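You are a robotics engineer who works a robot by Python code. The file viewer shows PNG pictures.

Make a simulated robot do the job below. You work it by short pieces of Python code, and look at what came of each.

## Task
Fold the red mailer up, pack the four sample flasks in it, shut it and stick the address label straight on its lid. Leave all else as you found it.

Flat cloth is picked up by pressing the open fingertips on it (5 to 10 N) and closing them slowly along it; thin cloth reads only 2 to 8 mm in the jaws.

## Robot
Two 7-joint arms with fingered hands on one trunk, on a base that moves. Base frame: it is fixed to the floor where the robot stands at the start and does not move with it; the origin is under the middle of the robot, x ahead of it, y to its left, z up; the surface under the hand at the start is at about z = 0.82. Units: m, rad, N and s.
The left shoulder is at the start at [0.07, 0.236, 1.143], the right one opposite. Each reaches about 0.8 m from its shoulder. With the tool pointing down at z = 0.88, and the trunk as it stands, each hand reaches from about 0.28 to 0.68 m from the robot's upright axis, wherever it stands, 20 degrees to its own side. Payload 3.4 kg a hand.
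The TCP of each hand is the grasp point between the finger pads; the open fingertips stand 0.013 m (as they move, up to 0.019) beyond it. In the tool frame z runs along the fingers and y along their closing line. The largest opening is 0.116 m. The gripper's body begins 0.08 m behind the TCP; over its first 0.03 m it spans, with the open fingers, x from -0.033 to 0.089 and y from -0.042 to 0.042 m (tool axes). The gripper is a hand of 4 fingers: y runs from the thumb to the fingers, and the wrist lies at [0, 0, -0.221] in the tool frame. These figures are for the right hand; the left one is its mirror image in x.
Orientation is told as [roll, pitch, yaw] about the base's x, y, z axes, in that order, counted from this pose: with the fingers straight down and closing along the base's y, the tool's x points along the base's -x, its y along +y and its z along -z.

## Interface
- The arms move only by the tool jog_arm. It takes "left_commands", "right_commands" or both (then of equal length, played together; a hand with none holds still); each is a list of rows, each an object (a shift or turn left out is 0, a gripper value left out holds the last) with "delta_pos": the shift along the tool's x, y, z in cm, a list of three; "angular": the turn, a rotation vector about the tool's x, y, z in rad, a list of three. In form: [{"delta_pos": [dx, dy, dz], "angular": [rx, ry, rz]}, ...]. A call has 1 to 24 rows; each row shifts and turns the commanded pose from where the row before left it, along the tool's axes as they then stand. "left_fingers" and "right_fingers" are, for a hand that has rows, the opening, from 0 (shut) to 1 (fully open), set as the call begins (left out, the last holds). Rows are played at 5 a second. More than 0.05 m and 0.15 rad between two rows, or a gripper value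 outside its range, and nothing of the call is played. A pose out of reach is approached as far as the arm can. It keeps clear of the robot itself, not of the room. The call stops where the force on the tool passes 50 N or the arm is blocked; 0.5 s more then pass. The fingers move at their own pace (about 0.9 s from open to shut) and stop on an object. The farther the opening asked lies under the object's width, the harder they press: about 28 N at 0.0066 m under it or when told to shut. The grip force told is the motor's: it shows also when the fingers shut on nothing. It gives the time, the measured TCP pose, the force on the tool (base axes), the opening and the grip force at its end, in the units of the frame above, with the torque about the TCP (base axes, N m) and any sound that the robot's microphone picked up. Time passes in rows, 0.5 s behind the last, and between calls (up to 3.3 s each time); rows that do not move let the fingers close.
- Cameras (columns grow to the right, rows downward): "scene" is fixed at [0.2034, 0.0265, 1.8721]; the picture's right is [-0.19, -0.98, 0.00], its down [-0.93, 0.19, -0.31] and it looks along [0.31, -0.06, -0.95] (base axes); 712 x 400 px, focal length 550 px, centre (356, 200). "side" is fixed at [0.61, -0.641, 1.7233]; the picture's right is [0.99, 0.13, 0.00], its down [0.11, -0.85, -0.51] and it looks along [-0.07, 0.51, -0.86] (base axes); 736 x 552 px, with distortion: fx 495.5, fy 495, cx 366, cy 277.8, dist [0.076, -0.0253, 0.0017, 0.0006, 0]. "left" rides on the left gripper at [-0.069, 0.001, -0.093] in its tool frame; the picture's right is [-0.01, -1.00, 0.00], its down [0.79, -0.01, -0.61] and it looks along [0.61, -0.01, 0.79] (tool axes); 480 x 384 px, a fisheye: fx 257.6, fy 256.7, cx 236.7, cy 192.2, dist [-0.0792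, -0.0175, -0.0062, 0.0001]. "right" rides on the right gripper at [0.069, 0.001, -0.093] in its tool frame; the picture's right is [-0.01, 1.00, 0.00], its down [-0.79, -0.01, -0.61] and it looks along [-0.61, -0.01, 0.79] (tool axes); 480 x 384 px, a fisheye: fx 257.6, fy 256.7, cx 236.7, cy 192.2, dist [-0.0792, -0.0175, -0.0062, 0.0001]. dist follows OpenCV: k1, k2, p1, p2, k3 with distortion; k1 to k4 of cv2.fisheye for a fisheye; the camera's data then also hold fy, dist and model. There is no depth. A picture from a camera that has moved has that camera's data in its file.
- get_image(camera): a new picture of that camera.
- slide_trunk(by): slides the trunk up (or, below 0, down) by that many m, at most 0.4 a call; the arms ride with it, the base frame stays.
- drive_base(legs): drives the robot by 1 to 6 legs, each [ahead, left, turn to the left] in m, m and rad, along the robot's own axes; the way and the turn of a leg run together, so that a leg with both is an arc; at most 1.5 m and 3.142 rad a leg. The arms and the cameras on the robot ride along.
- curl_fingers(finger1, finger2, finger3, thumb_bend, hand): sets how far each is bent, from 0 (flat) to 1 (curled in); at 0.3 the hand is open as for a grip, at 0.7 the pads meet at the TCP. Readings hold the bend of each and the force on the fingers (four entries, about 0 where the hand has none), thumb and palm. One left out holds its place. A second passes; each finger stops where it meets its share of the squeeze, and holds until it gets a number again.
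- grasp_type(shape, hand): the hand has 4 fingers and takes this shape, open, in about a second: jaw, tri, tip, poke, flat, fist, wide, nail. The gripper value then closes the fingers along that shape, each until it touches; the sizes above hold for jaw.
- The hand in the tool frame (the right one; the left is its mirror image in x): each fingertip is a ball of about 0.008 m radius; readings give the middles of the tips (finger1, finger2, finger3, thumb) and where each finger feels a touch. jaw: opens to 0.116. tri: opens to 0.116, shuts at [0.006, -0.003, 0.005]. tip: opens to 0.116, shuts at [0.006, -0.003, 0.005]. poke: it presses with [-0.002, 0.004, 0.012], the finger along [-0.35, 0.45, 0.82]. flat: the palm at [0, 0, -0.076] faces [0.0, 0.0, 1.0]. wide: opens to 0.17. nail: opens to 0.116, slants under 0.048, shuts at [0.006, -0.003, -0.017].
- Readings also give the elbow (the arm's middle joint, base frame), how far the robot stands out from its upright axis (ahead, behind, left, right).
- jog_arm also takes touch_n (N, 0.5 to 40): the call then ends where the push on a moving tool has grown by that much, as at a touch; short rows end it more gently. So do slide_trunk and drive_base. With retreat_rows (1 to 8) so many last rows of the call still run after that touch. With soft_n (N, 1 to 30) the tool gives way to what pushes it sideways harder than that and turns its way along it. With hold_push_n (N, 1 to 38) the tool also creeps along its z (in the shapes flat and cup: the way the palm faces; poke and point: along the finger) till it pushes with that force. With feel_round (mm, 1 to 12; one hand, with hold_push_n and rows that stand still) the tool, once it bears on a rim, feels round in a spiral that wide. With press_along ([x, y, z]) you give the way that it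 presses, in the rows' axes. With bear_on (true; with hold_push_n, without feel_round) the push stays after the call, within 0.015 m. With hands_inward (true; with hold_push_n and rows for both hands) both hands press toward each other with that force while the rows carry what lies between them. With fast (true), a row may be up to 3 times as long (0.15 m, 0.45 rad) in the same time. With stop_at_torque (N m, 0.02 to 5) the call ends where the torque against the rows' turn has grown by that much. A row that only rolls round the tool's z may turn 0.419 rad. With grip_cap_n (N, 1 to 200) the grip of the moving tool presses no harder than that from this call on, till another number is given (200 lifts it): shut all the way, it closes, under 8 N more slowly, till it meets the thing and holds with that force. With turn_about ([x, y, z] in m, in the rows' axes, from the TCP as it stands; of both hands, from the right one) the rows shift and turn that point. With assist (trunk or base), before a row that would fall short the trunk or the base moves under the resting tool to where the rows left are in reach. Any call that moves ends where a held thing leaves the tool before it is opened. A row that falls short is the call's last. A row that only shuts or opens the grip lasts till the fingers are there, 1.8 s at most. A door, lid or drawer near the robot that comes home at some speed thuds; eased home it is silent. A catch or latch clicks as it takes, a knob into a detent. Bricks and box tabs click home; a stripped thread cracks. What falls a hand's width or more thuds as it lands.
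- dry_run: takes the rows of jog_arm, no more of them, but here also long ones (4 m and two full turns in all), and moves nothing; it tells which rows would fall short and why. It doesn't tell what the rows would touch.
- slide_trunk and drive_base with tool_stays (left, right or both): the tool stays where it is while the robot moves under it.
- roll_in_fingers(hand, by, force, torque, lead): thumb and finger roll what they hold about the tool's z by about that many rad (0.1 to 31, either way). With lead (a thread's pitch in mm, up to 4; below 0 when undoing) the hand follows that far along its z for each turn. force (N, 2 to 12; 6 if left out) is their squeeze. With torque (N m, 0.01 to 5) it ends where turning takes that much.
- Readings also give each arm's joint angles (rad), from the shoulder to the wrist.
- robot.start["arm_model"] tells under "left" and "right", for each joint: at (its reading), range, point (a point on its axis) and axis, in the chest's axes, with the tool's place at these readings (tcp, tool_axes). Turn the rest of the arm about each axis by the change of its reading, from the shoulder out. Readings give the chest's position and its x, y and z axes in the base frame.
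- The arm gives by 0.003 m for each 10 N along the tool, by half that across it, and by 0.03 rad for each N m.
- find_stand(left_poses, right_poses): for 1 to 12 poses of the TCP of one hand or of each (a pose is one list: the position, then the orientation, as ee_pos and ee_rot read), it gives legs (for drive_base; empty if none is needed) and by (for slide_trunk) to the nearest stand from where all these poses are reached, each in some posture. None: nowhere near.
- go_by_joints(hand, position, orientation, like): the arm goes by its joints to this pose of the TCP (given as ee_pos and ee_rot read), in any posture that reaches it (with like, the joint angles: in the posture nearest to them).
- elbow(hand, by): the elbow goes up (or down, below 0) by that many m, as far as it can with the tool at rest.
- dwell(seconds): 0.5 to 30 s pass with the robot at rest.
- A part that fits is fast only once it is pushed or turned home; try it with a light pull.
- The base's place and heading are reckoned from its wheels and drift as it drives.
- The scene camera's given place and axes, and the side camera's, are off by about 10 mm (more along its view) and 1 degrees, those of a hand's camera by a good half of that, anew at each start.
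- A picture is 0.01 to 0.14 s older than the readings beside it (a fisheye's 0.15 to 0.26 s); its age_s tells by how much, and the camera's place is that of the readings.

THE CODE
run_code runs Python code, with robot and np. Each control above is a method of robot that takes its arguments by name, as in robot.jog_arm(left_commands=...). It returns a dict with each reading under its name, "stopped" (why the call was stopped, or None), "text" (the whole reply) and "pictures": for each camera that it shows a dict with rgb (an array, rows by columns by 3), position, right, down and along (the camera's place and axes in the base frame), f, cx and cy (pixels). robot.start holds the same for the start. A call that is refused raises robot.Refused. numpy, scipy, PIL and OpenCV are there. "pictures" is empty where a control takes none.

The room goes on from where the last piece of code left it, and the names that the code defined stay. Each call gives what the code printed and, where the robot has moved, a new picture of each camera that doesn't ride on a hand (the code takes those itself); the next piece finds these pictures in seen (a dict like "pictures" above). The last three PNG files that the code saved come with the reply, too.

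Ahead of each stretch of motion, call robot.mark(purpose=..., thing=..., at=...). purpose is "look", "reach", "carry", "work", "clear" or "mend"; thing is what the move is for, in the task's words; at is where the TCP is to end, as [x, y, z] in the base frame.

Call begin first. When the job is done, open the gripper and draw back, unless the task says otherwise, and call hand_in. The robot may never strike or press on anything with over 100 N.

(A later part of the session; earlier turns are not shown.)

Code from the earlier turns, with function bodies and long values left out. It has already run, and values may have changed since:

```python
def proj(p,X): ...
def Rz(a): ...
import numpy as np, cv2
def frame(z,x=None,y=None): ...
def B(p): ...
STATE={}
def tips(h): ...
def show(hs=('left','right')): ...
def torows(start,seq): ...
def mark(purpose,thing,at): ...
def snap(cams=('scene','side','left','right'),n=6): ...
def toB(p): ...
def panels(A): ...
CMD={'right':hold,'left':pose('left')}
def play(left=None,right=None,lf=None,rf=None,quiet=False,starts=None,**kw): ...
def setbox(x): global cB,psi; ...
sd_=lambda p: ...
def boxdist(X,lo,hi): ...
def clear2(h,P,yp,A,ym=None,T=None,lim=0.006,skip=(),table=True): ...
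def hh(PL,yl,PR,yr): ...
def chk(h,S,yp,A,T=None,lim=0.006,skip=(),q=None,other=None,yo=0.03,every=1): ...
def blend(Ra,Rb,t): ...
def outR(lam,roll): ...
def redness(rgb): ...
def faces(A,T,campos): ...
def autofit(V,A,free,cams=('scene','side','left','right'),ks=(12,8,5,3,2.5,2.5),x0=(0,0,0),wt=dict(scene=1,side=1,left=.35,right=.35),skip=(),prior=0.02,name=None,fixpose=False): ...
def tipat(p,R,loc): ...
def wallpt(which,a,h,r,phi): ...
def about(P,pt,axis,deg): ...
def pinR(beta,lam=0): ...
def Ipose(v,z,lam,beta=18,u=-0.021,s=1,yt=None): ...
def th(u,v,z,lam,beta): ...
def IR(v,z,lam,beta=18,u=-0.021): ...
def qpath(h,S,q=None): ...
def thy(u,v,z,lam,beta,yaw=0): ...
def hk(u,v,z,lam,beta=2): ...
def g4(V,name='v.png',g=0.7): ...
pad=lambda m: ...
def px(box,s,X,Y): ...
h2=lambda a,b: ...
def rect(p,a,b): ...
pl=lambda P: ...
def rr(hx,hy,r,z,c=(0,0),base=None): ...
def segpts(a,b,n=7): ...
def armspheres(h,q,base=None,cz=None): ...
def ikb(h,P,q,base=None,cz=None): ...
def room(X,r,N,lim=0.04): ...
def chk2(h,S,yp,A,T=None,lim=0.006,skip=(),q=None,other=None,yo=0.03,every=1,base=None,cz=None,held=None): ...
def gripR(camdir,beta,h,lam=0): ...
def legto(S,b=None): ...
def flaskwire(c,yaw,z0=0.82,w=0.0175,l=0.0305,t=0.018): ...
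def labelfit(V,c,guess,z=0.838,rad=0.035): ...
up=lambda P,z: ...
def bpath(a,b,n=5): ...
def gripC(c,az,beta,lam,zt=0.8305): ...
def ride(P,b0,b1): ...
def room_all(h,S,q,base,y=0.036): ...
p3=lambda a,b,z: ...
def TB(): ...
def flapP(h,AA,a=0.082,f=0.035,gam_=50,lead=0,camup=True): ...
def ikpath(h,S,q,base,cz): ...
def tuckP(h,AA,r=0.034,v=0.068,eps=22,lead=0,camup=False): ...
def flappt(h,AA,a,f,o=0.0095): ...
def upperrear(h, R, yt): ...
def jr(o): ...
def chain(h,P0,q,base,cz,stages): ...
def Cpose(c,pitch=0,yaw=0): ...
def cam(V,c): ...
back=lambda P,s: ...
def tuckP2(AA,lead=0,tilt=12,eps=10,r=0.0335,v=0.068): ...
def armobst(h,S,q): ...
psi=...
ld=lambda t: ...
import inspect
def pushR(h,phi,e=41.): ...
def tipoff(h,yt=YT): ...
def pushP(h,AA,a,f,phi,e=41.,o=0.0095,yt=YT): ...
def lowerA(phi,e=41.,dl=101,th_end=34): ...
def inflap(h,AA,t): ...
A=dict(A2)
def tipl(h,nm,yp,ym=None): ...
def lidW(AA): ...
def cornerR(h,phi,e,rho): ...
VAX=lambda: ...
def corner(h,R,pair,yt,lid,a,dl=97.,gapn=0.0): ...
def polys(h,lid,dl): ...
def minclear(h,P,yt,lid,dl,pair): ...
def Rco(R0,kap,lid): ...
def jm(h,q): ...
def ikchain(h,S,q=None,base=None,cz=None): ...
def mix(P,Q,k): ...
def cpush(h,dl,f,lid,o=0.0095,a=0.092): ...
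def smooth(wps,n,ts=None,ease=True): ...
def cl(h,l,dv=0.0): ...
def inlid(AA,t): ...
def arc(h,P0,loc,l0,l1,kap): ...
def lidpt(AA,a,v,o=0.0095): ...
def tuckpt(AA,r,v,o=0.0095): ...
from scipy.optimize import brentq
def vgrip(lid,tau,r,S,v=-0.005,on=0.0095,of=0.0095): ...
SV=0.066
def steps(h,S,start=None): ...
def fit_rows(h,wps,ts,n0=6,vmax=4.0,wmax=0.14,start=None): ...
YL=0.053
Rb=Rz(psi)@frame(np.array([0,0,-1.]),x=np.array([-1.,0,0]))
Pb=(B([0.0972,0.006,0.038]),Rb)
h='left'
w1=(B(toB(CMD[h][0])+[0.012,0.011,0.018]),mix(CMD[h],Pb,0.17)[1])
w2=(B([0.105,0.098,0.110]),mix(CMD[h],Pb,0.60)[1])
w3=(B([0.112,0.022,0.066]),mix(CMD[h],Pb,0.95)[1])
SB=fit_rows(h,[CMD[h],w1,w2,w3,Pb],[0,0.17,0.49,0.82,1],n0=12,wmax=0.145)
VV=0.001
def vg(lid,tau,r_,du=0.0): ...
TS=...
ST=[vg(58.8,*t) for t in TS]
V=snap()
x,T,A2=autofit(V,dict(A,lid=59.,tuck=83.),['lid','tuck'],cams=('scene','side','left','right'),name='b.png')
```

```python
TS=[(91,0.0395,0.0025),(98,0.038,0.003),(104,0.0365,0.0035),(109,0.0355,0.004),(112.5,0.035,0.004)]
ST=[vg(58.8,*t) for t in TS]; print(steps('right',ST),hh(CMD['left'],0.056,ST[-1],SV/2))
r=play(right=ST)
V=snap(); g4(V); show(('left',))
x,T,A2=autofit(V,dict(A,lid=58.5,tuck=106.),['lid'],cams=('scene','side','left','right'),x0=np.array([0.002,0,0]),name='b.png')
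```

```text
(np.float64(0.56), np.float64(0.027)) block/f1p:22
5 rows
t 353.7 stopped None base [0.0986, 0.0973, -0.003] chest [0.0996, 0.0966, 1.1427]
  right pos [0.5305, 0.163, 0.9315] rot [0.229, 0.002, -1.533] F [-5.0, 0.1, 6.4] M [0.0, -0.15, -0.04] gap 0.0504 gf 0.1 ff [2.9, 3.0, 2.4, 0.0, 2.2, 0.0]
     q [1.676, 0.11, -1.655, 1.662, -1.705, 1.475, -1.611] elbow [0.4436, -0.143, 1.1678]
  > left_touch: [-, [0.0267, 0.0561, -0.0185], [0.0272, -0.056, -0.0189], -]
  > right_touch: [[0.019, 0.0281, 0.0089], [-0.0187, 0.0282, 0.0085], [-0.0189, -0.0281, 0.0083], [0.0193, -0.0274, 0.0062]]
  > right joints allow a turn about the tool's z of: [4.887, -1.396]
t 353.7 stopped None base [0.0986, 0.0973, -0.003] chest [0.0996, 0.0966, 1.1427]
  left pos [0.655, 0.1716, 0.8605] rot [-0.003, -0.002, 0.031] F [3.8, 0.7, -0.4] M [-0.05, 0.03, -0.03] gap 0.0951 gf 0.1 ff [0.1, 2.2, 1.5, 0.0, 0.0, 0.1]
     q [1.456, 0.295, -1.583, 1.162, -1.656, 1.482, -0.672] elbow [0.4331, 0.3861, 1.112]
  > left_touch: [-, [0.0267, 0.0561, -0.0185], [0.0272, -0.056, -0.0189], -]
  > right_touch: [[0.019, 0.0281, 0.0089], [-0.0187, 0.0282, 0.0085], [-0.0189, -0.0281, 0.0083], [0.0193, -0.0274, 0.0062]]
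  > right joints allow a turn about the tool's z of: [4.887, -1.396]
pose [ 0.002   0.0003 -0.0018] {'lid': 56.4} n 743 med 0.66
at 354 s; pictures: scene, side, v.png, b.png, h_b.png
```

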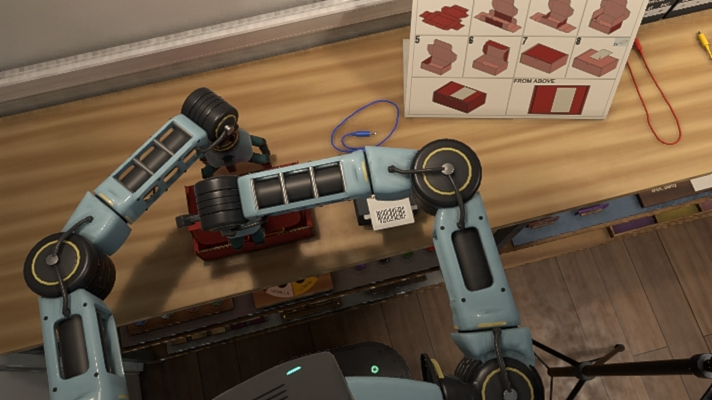

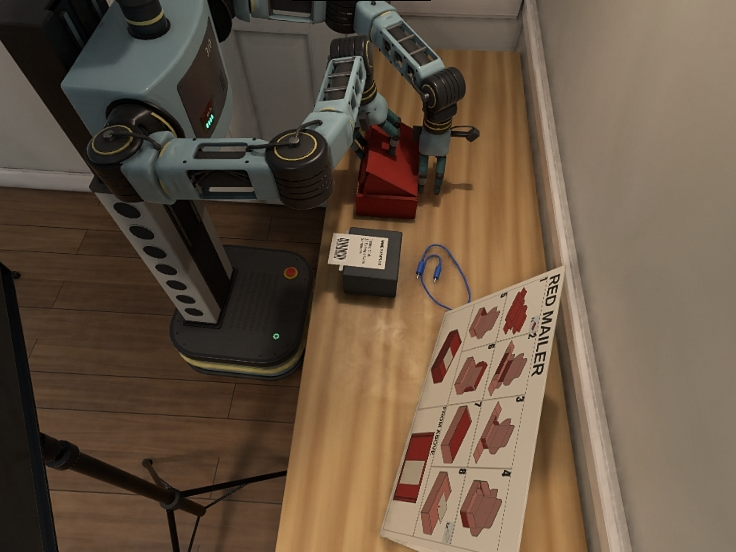

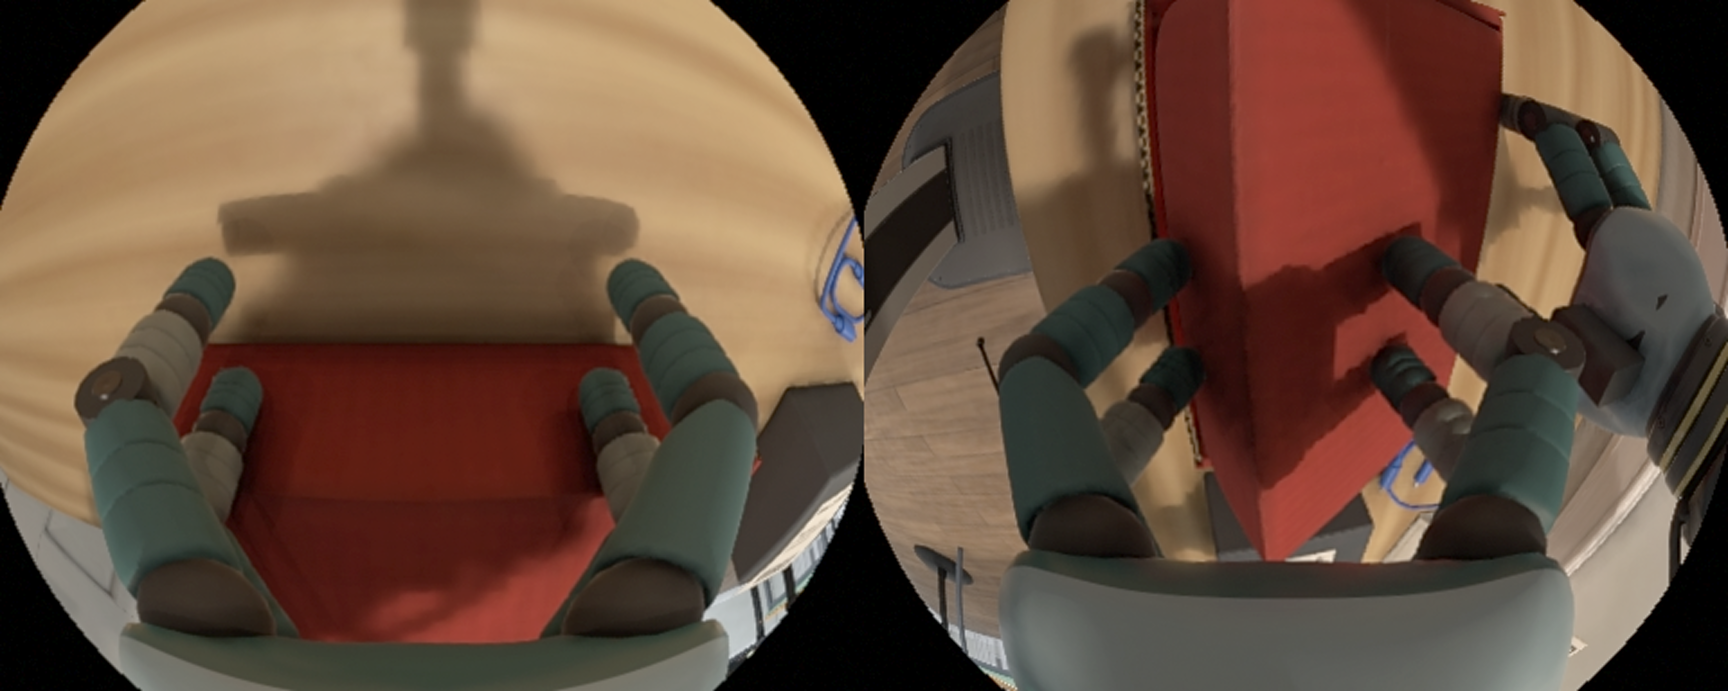

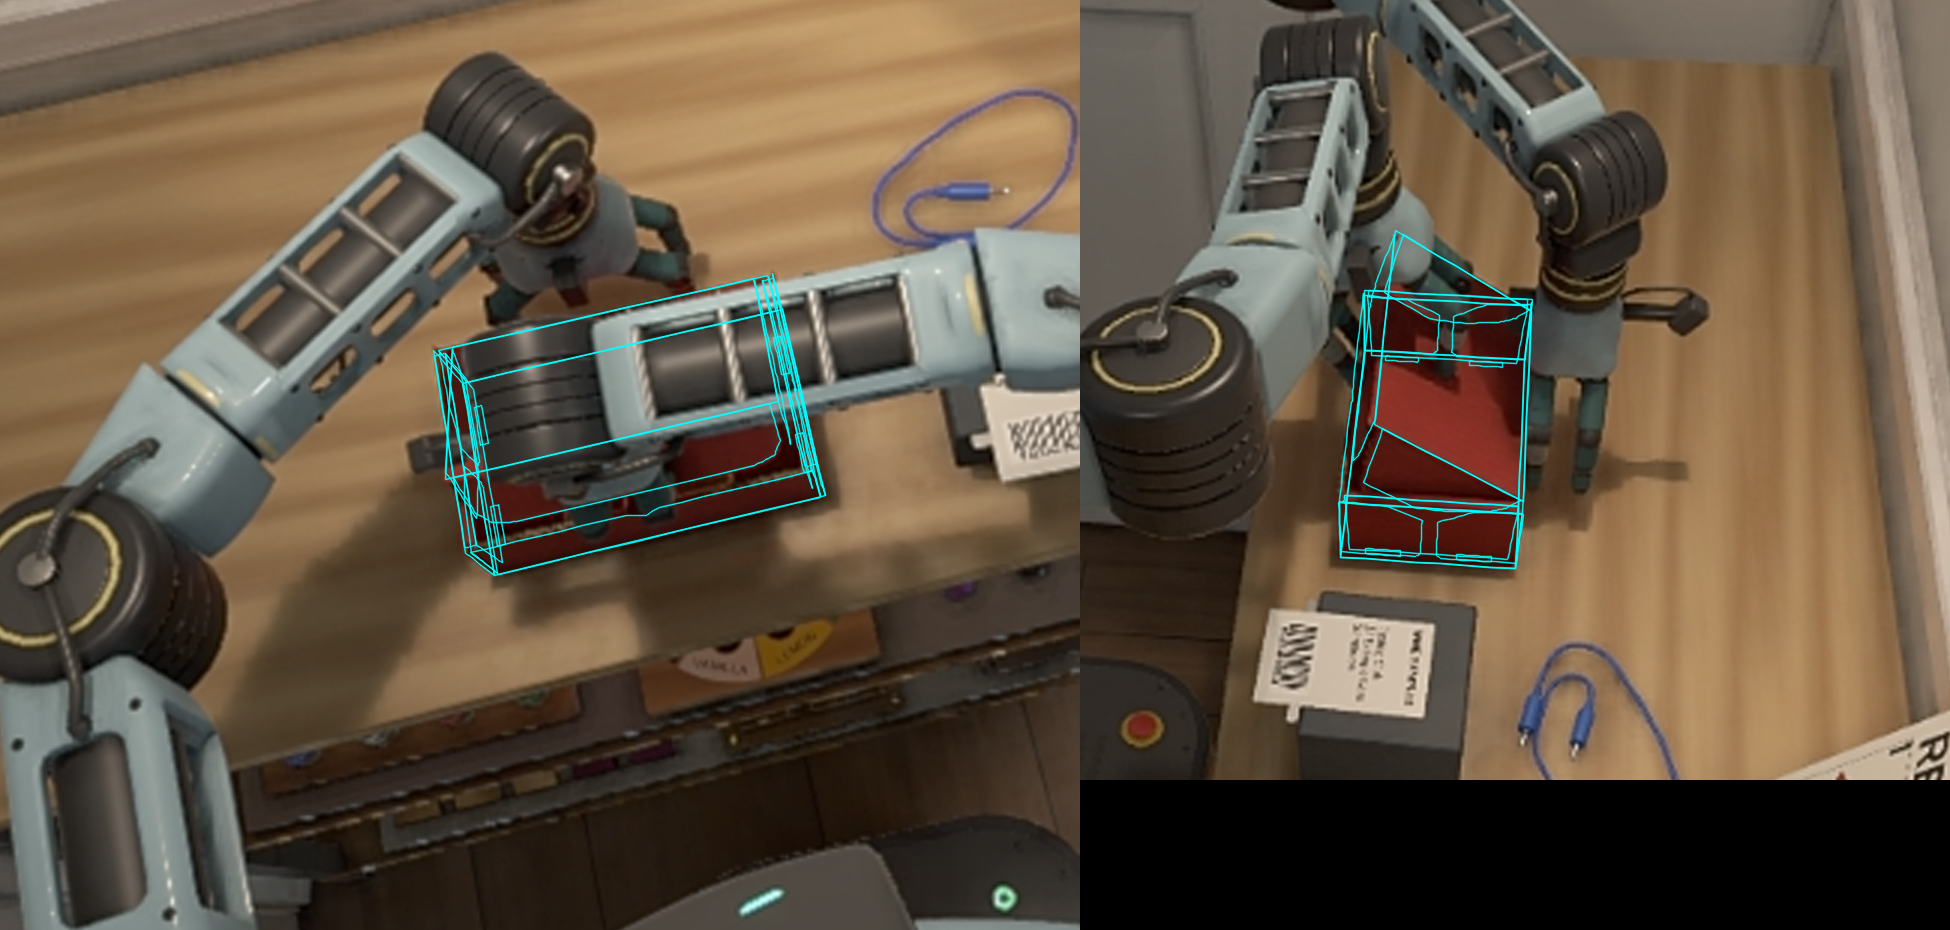

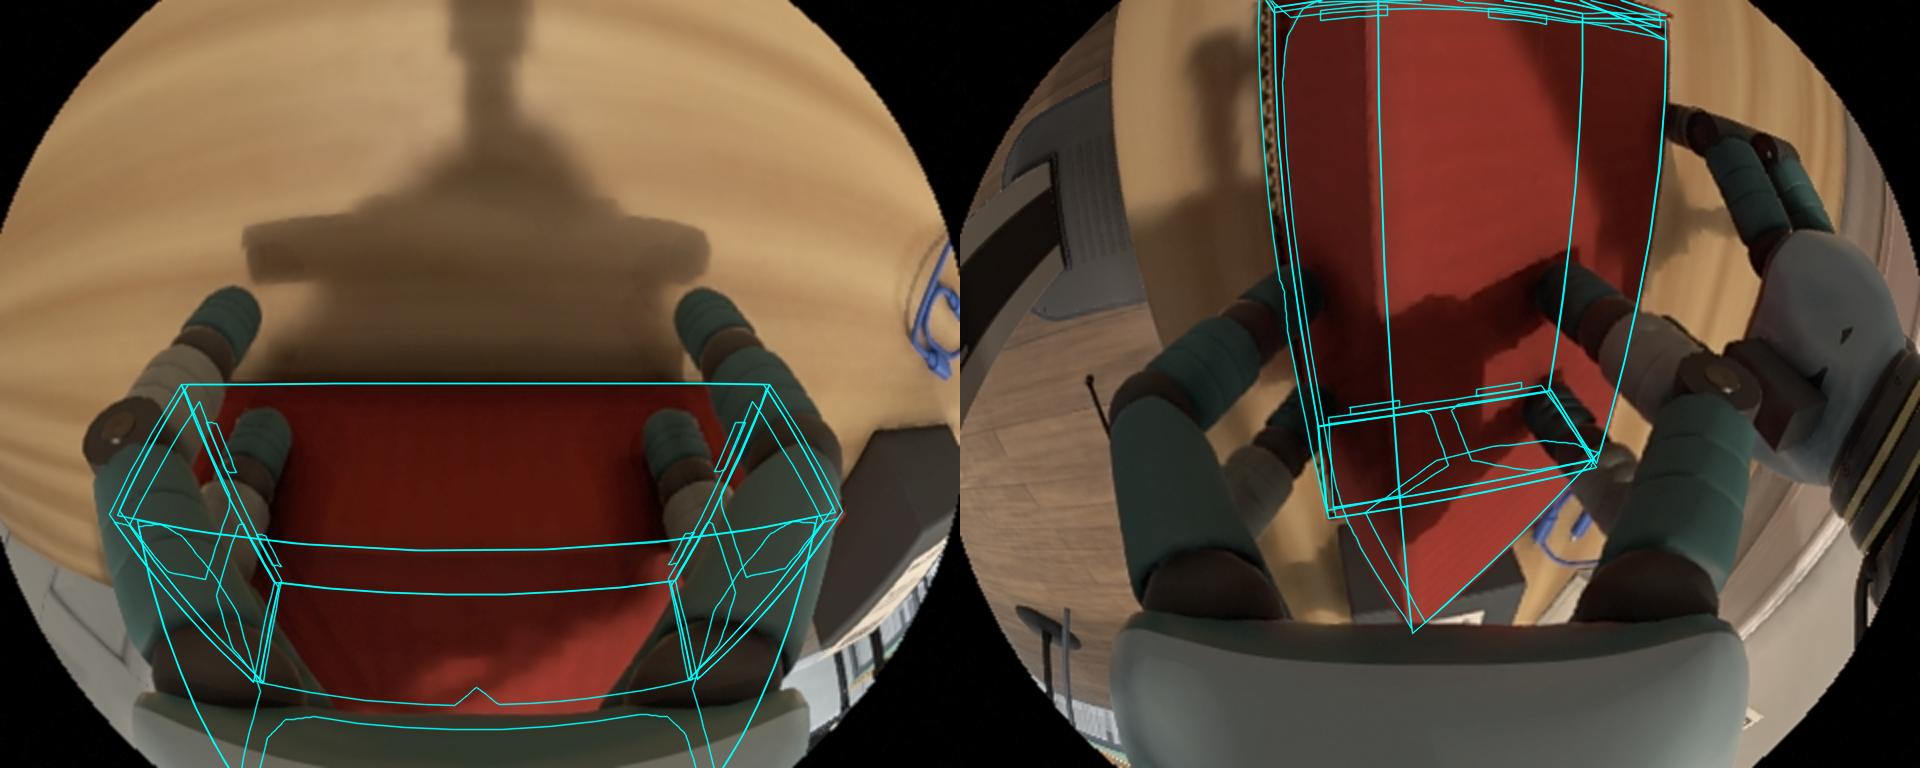

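```python
setbox(x)
from PIL import Image, ImageDraw
def crop(V,c,box,s,lines=(),name='z.png',gain=1.5):
    im=Image.fromarray(np.clip(V[c]['rgb'].astype(float)*gain,0,255).astype(np.uint8)).crop(box); im=im.resize((im.width*s,im.height*s),Image.BICUBIC); dr=ImageDraw.Draw(im)
    for L,col in lines:
        q=(proj(cam(V,c),np.array(L))+0.5-np.array(box[:2]))*s; dr.line([tuple(p) for p in q],fill=col,width=1)
    im.save(name); return im
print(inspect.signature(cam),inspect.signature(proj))
T4=np.array(tips('right'))
for l in (56.5,57.2,58):
    AA=dict(A,lid=l)
    taus=[brentq(lambda t:-(np.linalg.inv(TB()@panels(dict(AA,tuck=t))['tuck'][0])@np.r_[p,1])[2]-0.0015-0.0095,80,130) for p in T4[2:]]
    print(l,[(1000*inlid(AA,p)).round(1).tolist() for p in T4[:2]],np.round(taus,1),(1000*toB(tuckpt(dict(AA,tuck=np.mean(taus)),0.0585,0,0.0015))).round(1))
```

```text
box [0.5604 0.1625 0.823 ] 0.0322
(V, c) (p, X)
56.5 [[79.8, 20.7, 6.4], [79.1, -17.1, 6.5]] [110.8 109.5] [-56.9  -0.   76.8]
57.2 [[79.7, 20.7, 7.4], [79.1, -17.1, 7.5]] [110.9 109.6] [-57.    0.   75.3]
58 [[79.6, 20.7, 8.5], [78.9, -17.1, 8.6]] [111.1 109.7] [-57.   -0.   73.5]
at 354 s; pictures: none, as the robot has not moved
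```

```python
AA=dict(A,lid=58.,tuck=108.)
vs=np.linspace(-0.073,0.073,15)
L=[([tuckpt(AA,0.0585,v_,0.0015) for v_ in vs],'cyan'),([B([-0.0655,v_,0.0625]) for v_ in np.linspace(-0.1,0.1,15)],'yellow'),([lidpt(AA,0.130,v_,0.0) for v_ in np.linspace(-0.09,0.09,15)],'lime')]
a=crop(V,'right',(130,0,250,300),4); b=crop(V,'right',(130,0,250,300),4,L)
c=crop(V,'side',(340,130,430,230),10,gain=2.2)
im=Image.new('RGB',(a.width*2+c.width,a.height)); im.paste(a,(0,0)); im.paste(b,(a.width,0)); im.paste(c,(2*a.width,0)); im.save('z.png')
```

```text
at 354 s; pictures: z.png
```

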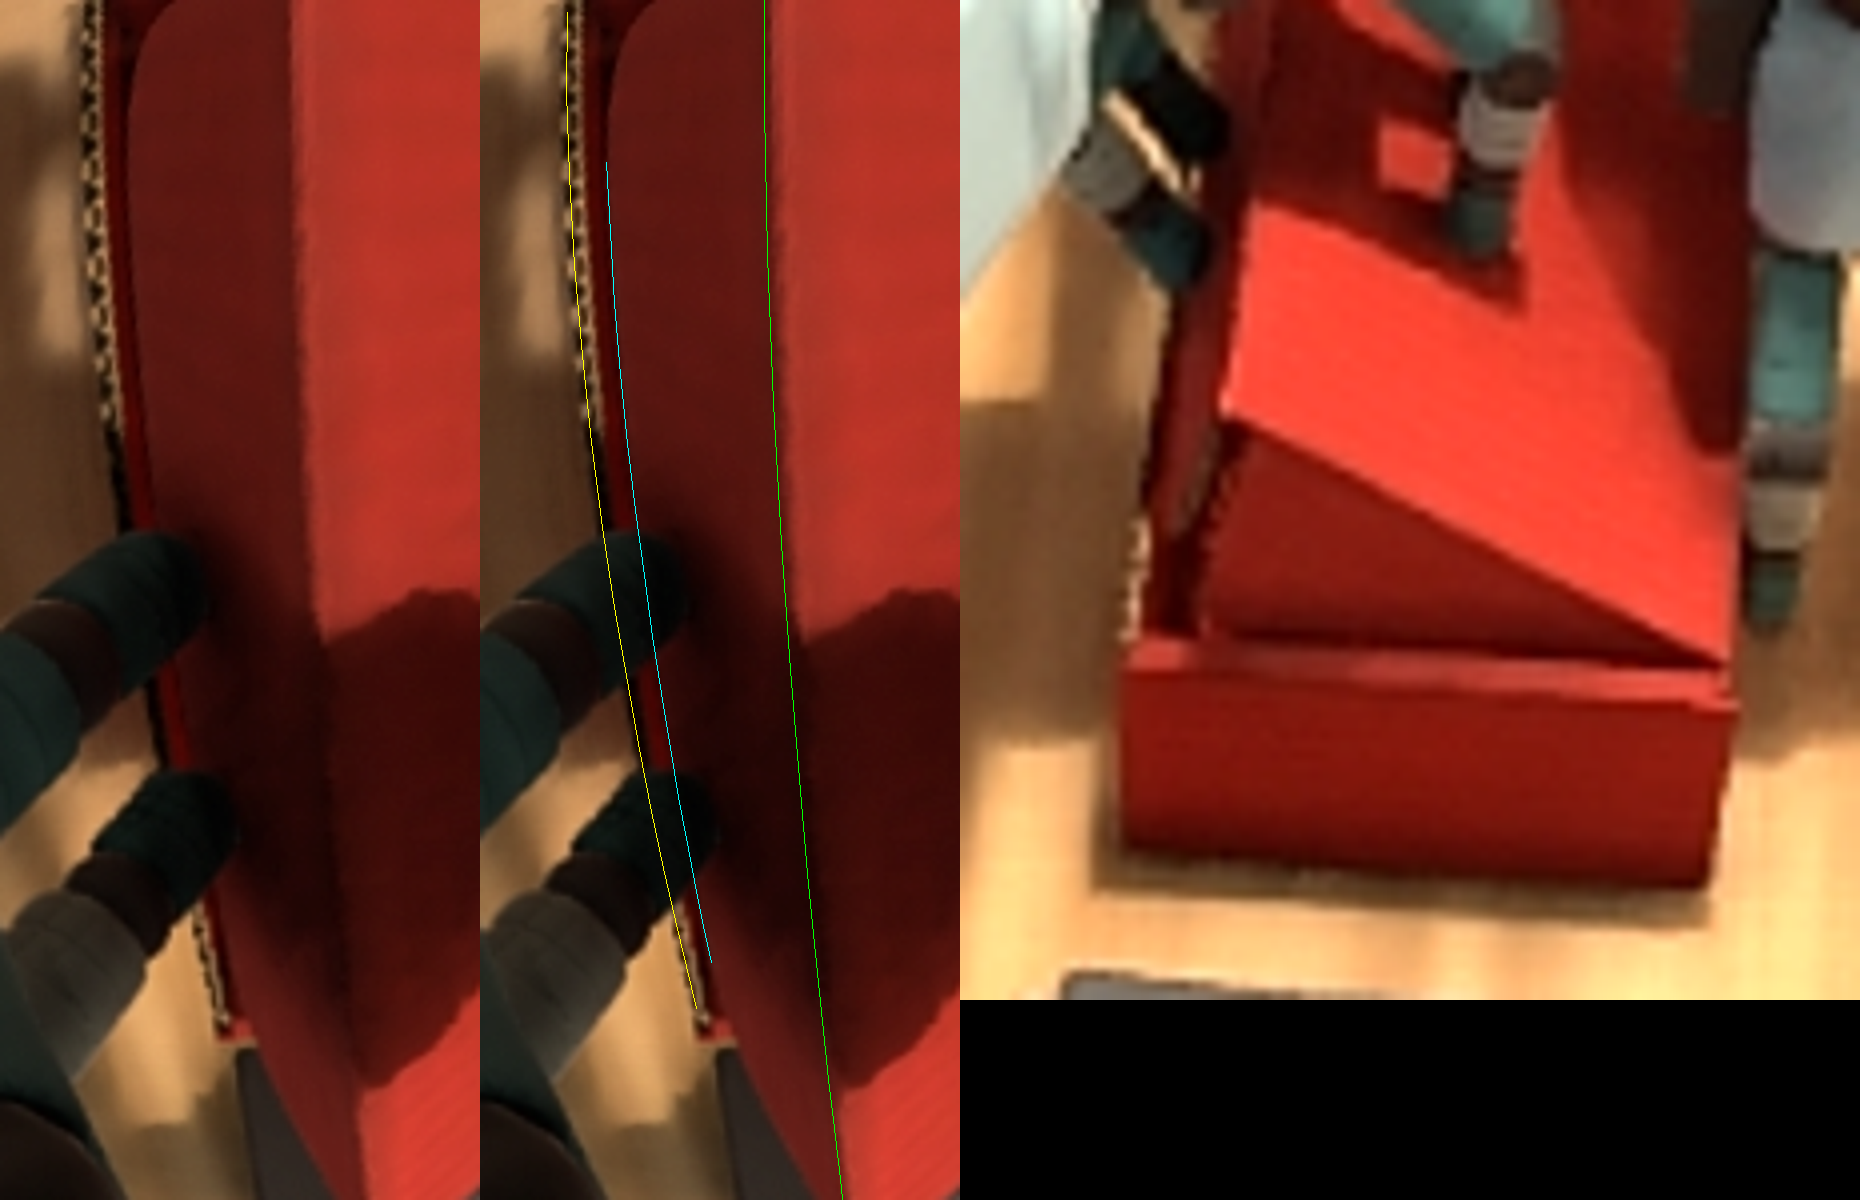

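```python
A.update(lid=58.,tuck=109.)
locF=(tipl('right','f1',SV/2)+tipl('right','f2',SV/2))/2; locN=(tipl('right','f3',SV/2)+tipl('right','th',SV/2))/2
print('near',(1000*toB(T4[2:].mean(0))).round(1),'far',(1000*toB(T4[:2].mean(0))).round(1),'cmd near',(1000*toB(CMD['right'][0]+CMD['right'][1]@locN)).round(1))
P0=CMD['right']; SD=[]
for l,du,kap in ((60,0.0008,1),(62.5,0.0012,1),(65,0.0012,0.9),(67.5,0.0008,0.8),(69.5,0.0004,0.75)):
    P=arc('right',P0,locF,58,l,kap); SD.append((P[0]+Rz(psi)@[du,0,0],P[1])); print(l,(1000*toB(SD[-1][0]+SD[-1][1]@locN)).round(1),clear2('right',SD[-1],SV/2,dict(A,lid=l),lim=0.01))
mark('work','tuck flap of the mailer lid',SD[-1][0])
r=play(right=SD,touch_n=9)
V=snap(); g4(V); show(('left',))
x,T,A2=autofit(V,dict(A,lid=68.5,tuck=107.),['lid'],cams=('scene','side','left','right'),name='b.png')
```

```text
near [-60.6   1.   96.3] far [  3.5   1.8 111.3] cmd near [-57.5   0.6  95.8]
60 [-57.8   0.6  91.5] f1t-lid:0 f2t-lid:0 f3d-tuck:4 f3t-tuck:-5 thd-tuck:4 tht-tuck:-5
62.5 [-58.6   0.6  86. ] f1t-lid:1 f2t-lid:1 f3d-tuck:3 f3t-tuck:-5 thd-tuck:3 tht-tuck:-5
65 [-59.7   0.6  81.2] f1t-lid:0 f2t-lid:0 f3d-tuck:3 f3t-tuck:-5 thd-tuck:4 tht-tuck:-5
67.5 [-61.3   0.6  76.9] f3t-front:6 tht-front:6 f1t-lid:0 f2t-lid:0 f3d-tuck:4 f3t-tuck:-4 thd-tuck:4 tht-tuck:-4
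69.5 [-62.6   0.6  73.4] f3t-front:2 tht-front:2 f1t-lid:0 f2t-lid:0 f3d-tuck:5 f3t-tuck:-3 thd-tuck:5 tht-tuck:-3
5 rows
t 355.2 stopped None base [0.0986, 0.0974, -0.003] chest [0.0999, 0.0971, 1.1426]
  right pos [0.5244, 0.1624, 0.915] rot [0.385, 0.003, -1.537] F [-3.2, 1.2, 5.4] M [-0.01, -0.19, 0.03] gap 0.0497 gf 0.1 ff [3.4, 3.3, 1.9, 0.0, 1.5, 0.0]
     q [1.686, 0.112, -1.733, 1.801, -1.883, 1.435, -1.438] elbow [0.4397, -0.1421, 1.1722]
  > left_touch: [-, [0.0266, 0.0568, -0.0193], [0.0265, -0.0558, -0.0195], -]
  > right_touch: [[0.019, 0.0296, 0.0093], [-0.019, 0.0298, 0.0083], [-0.0194, -0.0268, 0.0079], [0.019, -0.0273, 0.0081]]
  > right joints allow a turn about the tool's z of: [4.887, -1.571]
t 355.2 stopped None base [0.0986, 0.0974, -0.003] chest [0.0999, 0.0971, 1.1426]
  left pos [0.6551, 0.1718, 0.8605] rot [-0.003, -0.002, 0.031] F [3.7, 0.3, -0.2] M [-0.03, 0.03, -0.04] gap 0.0954 gf 0.1 ff [0.0, 2.0, 1.2, 0.0, 0.0, 0.0]
     q [1.456, 0.295, -1.583, 1.162, -1.656, 1.482, -0.67] elbow [0.4331, 0.3861, 1.112]
  > left_touch: [-, [0.0266, 0.0568, -0.0193], [0.0265, -0.0558, -0.0195], -]
  > right_touch: [[0.019, 0.0296, 0.0093], [-0.019, 0.0298, 0.0083], [-0.0194, -0.0268, 0.0079], [0.019, -0.0273, 0.0081]]
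  > right joints allow a turn about the tool's z of: [4.887, -1.571]
pose [-0.0002  0.0002 -0.0015] {'lid': 66.3} n 768 med 0.56
at 355 s; pictures: scene, side, v.png, b.png, h_b.png
```

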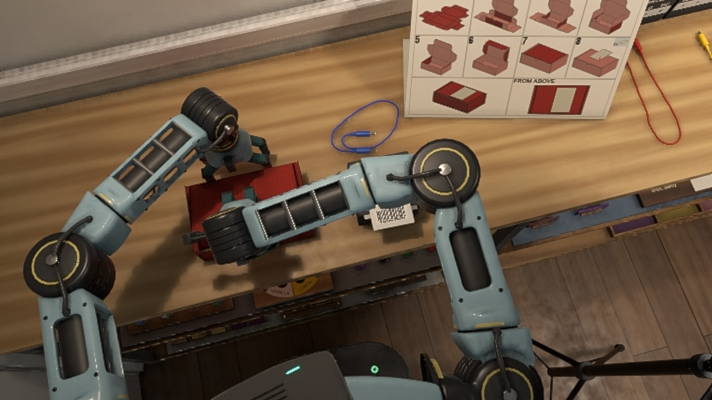

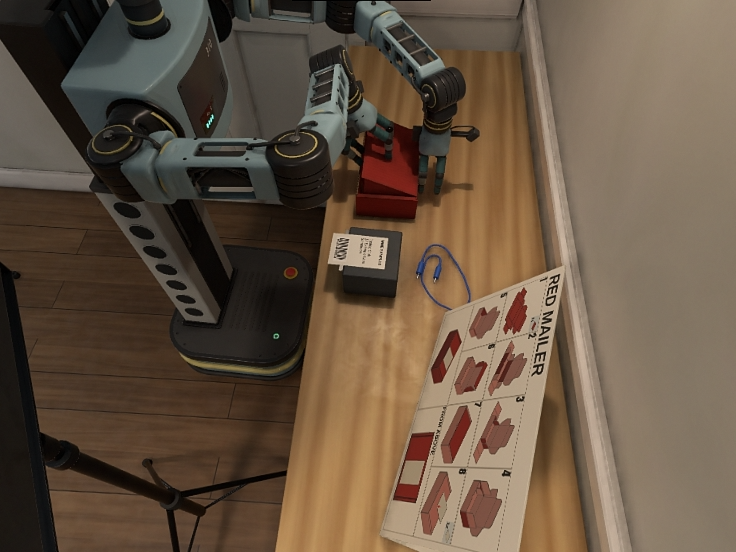

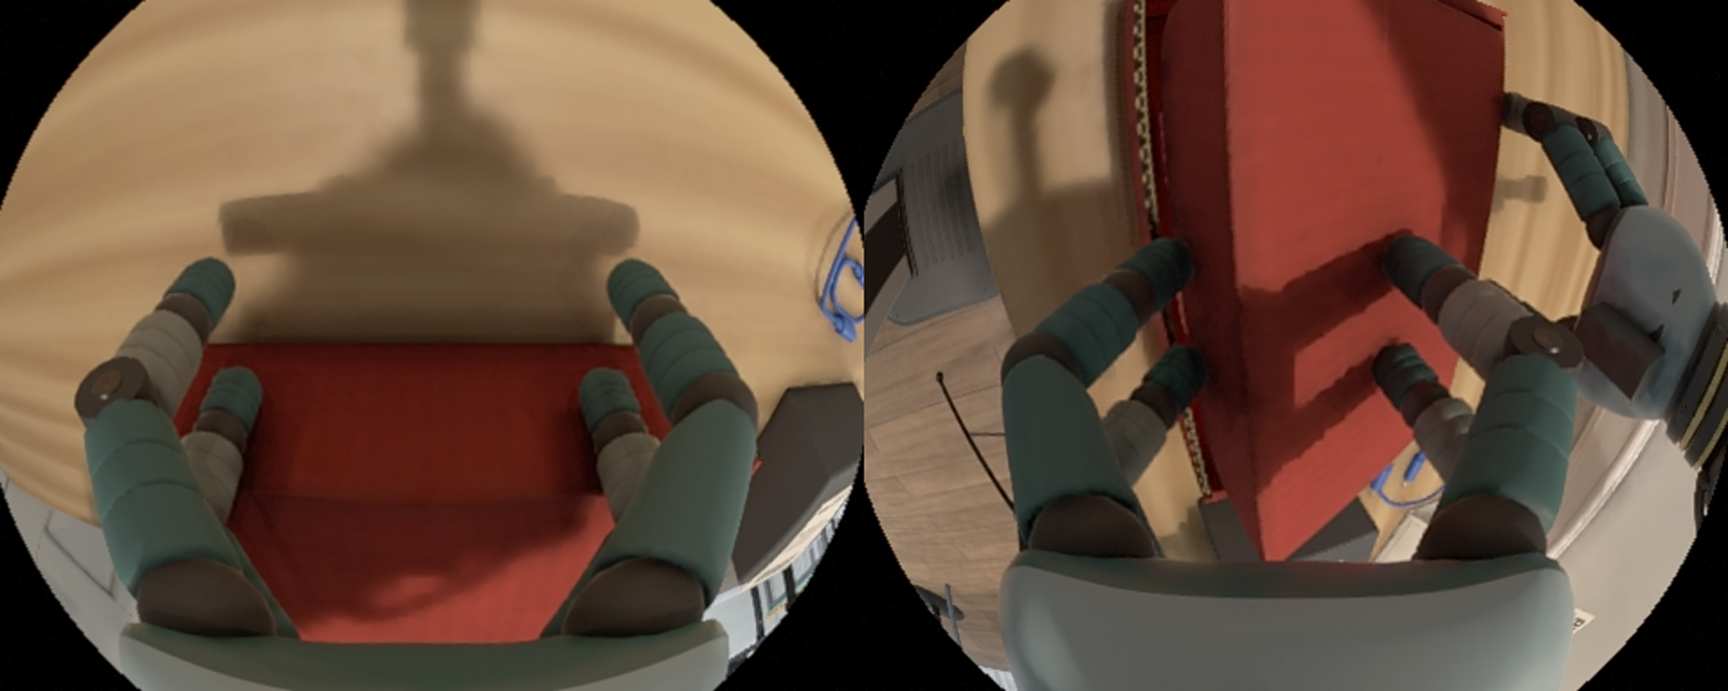

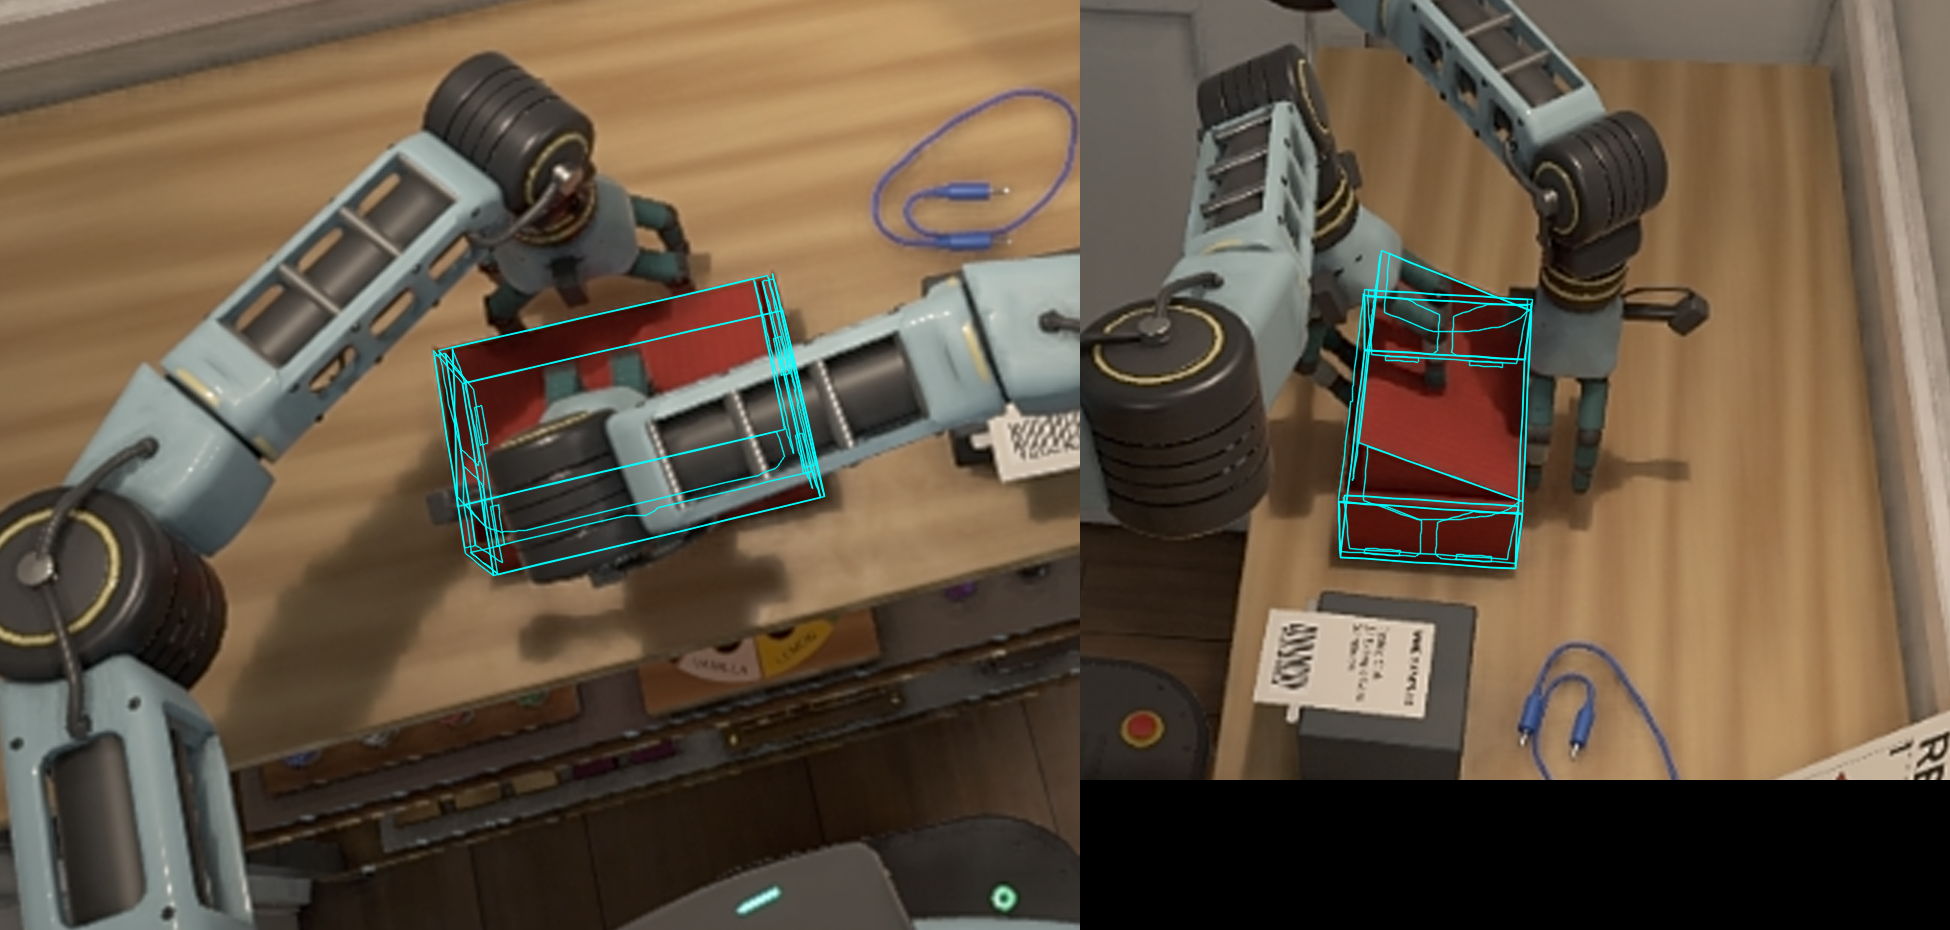

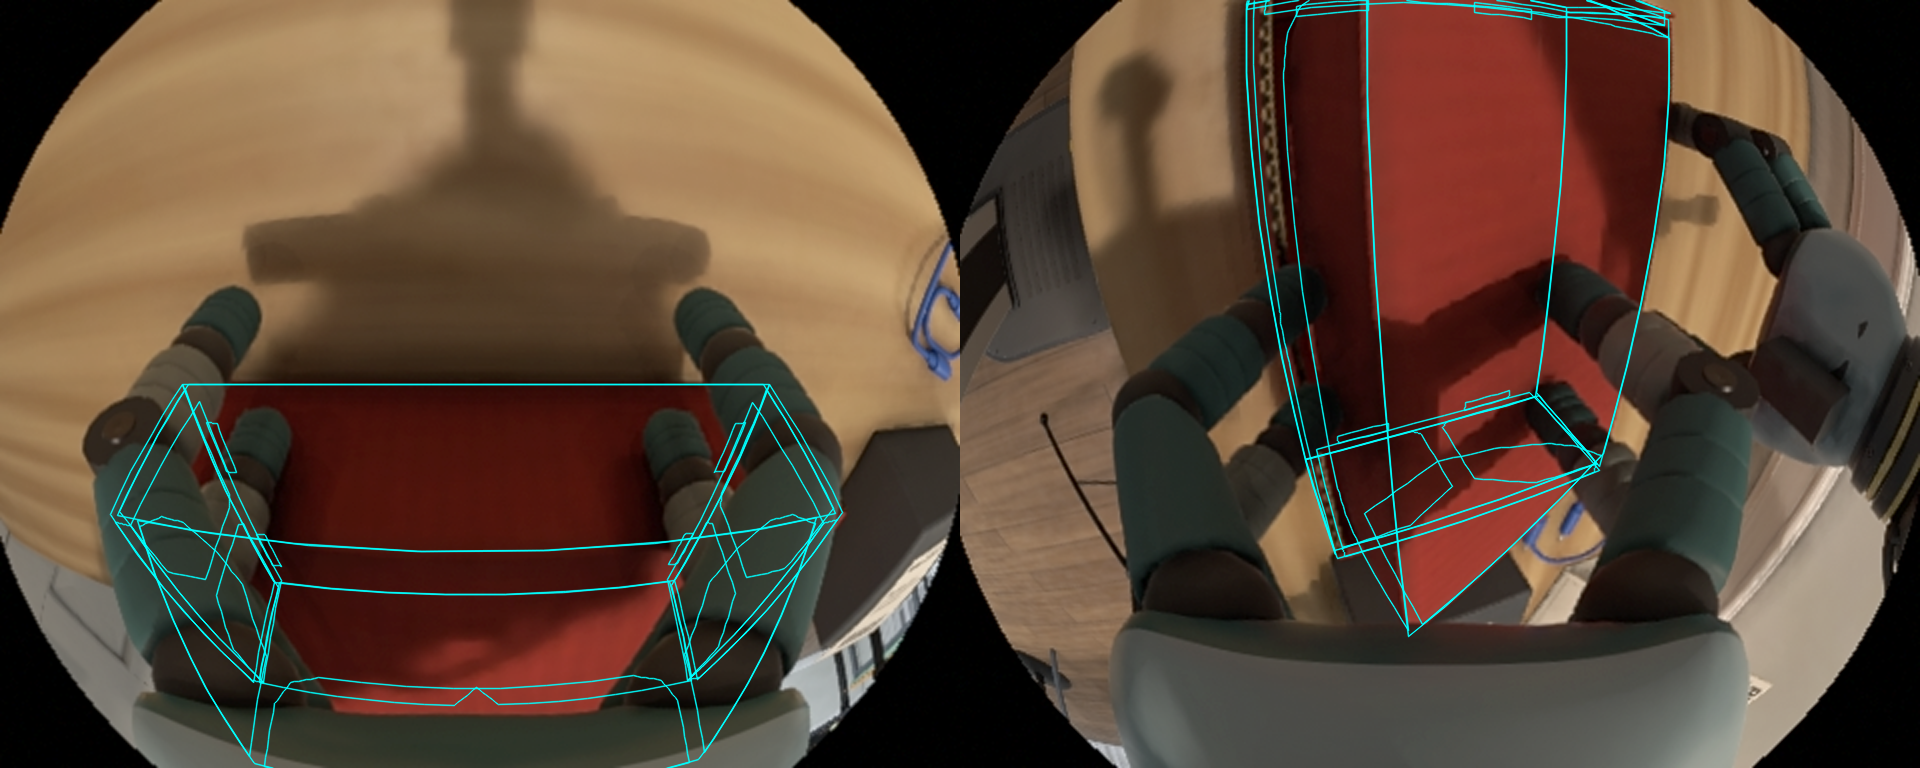

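```python
setbox(x*np.r_[1,1,1,1])
P0=CMD['right']; SD=[]; LS=(72,75,78.5,82,85.5,88.5,90.5)
for l,zn in zip(LS,(0.074,0.0745,0.075,0.075,0.075,0.075,0.075)):
    F=arc('right',P0,locF,69.5,l,0); F=F[0]+F[1]@locF; t=np.arcsin((toB(F)[2]-zn)/SV)
    y=Rz(psi)@np.array([np.cos(t),0,np.sin(t)]); R=np.c_[VAX(),y,np.cross(VAX(),y)]; SD.append((F-R@locF,R))
    print(l,'pitch %.1f'%np.degrees(t),(1000*toB(F)).round(1),(1000*toB(SD[-1][0]+R@locN)).round(1),clear2('right',SD[-1],SV/2,dict(A,lid=l-1,tuck=90+(90-l)*0.4),lim=0.008),hh(CMD['left'],0.056,SD[-1],SV/2))
print(steps('right',SD))
chk2('right',SD[-1:],SV/2,dict(A,lid=90,tuck=90)); 
Xa,ra,_=armspheres('left',np.array(STATE['left_joint angles'])); q_=ikb('right',SD[-1],None)[0]; Xb,rb,_=armspheres('right',q_); print('arms',(np.linalg.norm(Xa[:,None]-Xb[None],axis=2)-ra[:,None]-rb[None]).min())
print(robot.dry_run(right_commands=torows(CMD['right'],SD))['text'])
```

```text
box [0.5602 0.1627 0.823 ] 0.0307
72 pitch 18.1 [-2.4  0.6 94.5] [-65.1   0.6  74. ] f3t-front:2 tht-front:2 f1t-lid:-1 f2t-lid:-1 f3d-tuck:2 f3t-tuck:-7 thd-tuck:2 tht-tuck:-7 block/f1p:35
75 pitch 14.4 [-4.   0.6 90.9] [-67.9   0.6  74.5] f3t-front:3 tht-front:3 f1t-lid:-1 f2t-lid:-1 f3d-tuck:4 f3t-tuck:-4 thd-tuck:4 tht-tuck:-4 block/f1p:33
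78.5 pitch 10.0 [-5.6  0.6 86.5] [-70.6   0.6  75. ] f3t-front:4 tht-front:4 f1t-lid:-1 f2t-lid:-1 f3d-lid:7 thd-lid:7 f3d-tuck:6 f3t-tuck:-1 thd-tuck:6 tht-tuck:-1 block/f1p:31
82 pitch 6.1 [-6.9  0.6 82.1] [-72.6   0.6  75. ] f3t-front:4 tht-front:4 f1t-lid:-1 f2t-lid:-1 f3d-lid:7 f3t-lid:3 thd-lid:7 tht-lid:3 f3d-tuck:7 f3t-tuck:0 thd-tuck:7 tht-tuck:0 block/f1p:29
85.5 pitch 2.2 [-8.   0.6 77.5] [-73.9   0.6  75. ] f3t-front:5 tht-front:5 f1t-lid:-1 f2t-lid:-1 f3t-lid:2 tht-lid:2 f3t-tuck:2 tht-tuck:2 block/f1p:27
88.5 pitch -1.2 [-8.7  0.6 73.6] [-74.7   0.6  75. ] f3t-front:5 tht-front:5 f1t-lid:-1 f2t-lid:-1 f3t-lid:4 tht-lid:4 f3t-tuck:4 tht-tuck:4 wrist/wrist:18
90.5 pitch -3.5 [-9.   0.6 71. ] [-74.9   0.6  75. ] f3t-front:5 tht-front:5 f1t-lid:-1 f2t-lid:-1 f3t-lid:7 tht-lid:7 f3t-tuck:7 tht-tuck:7 wrist/wrist:10
(np.float64(0.26), np.float64(0.075))
0 [0.519 0.162 0.901] e0 j [ 1.43 -1.49  1.51 -1.81] el [ 0.44 -0.13  1.14] | f3t-front:5 tht-front:5 f1t-lid:-0 f2t-lid:-0 |  
arms -0.011429865439704257
every row is in reach
right fingertips at the last pose, as now bent (base frame): [[0.551, 0.182, 0.894], [0.552, 0.144, 0.894], [0.485, 0.142, 0.898], [0.484, 0.18, 0.898]]
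at 355 s; pictures: scene, side
```

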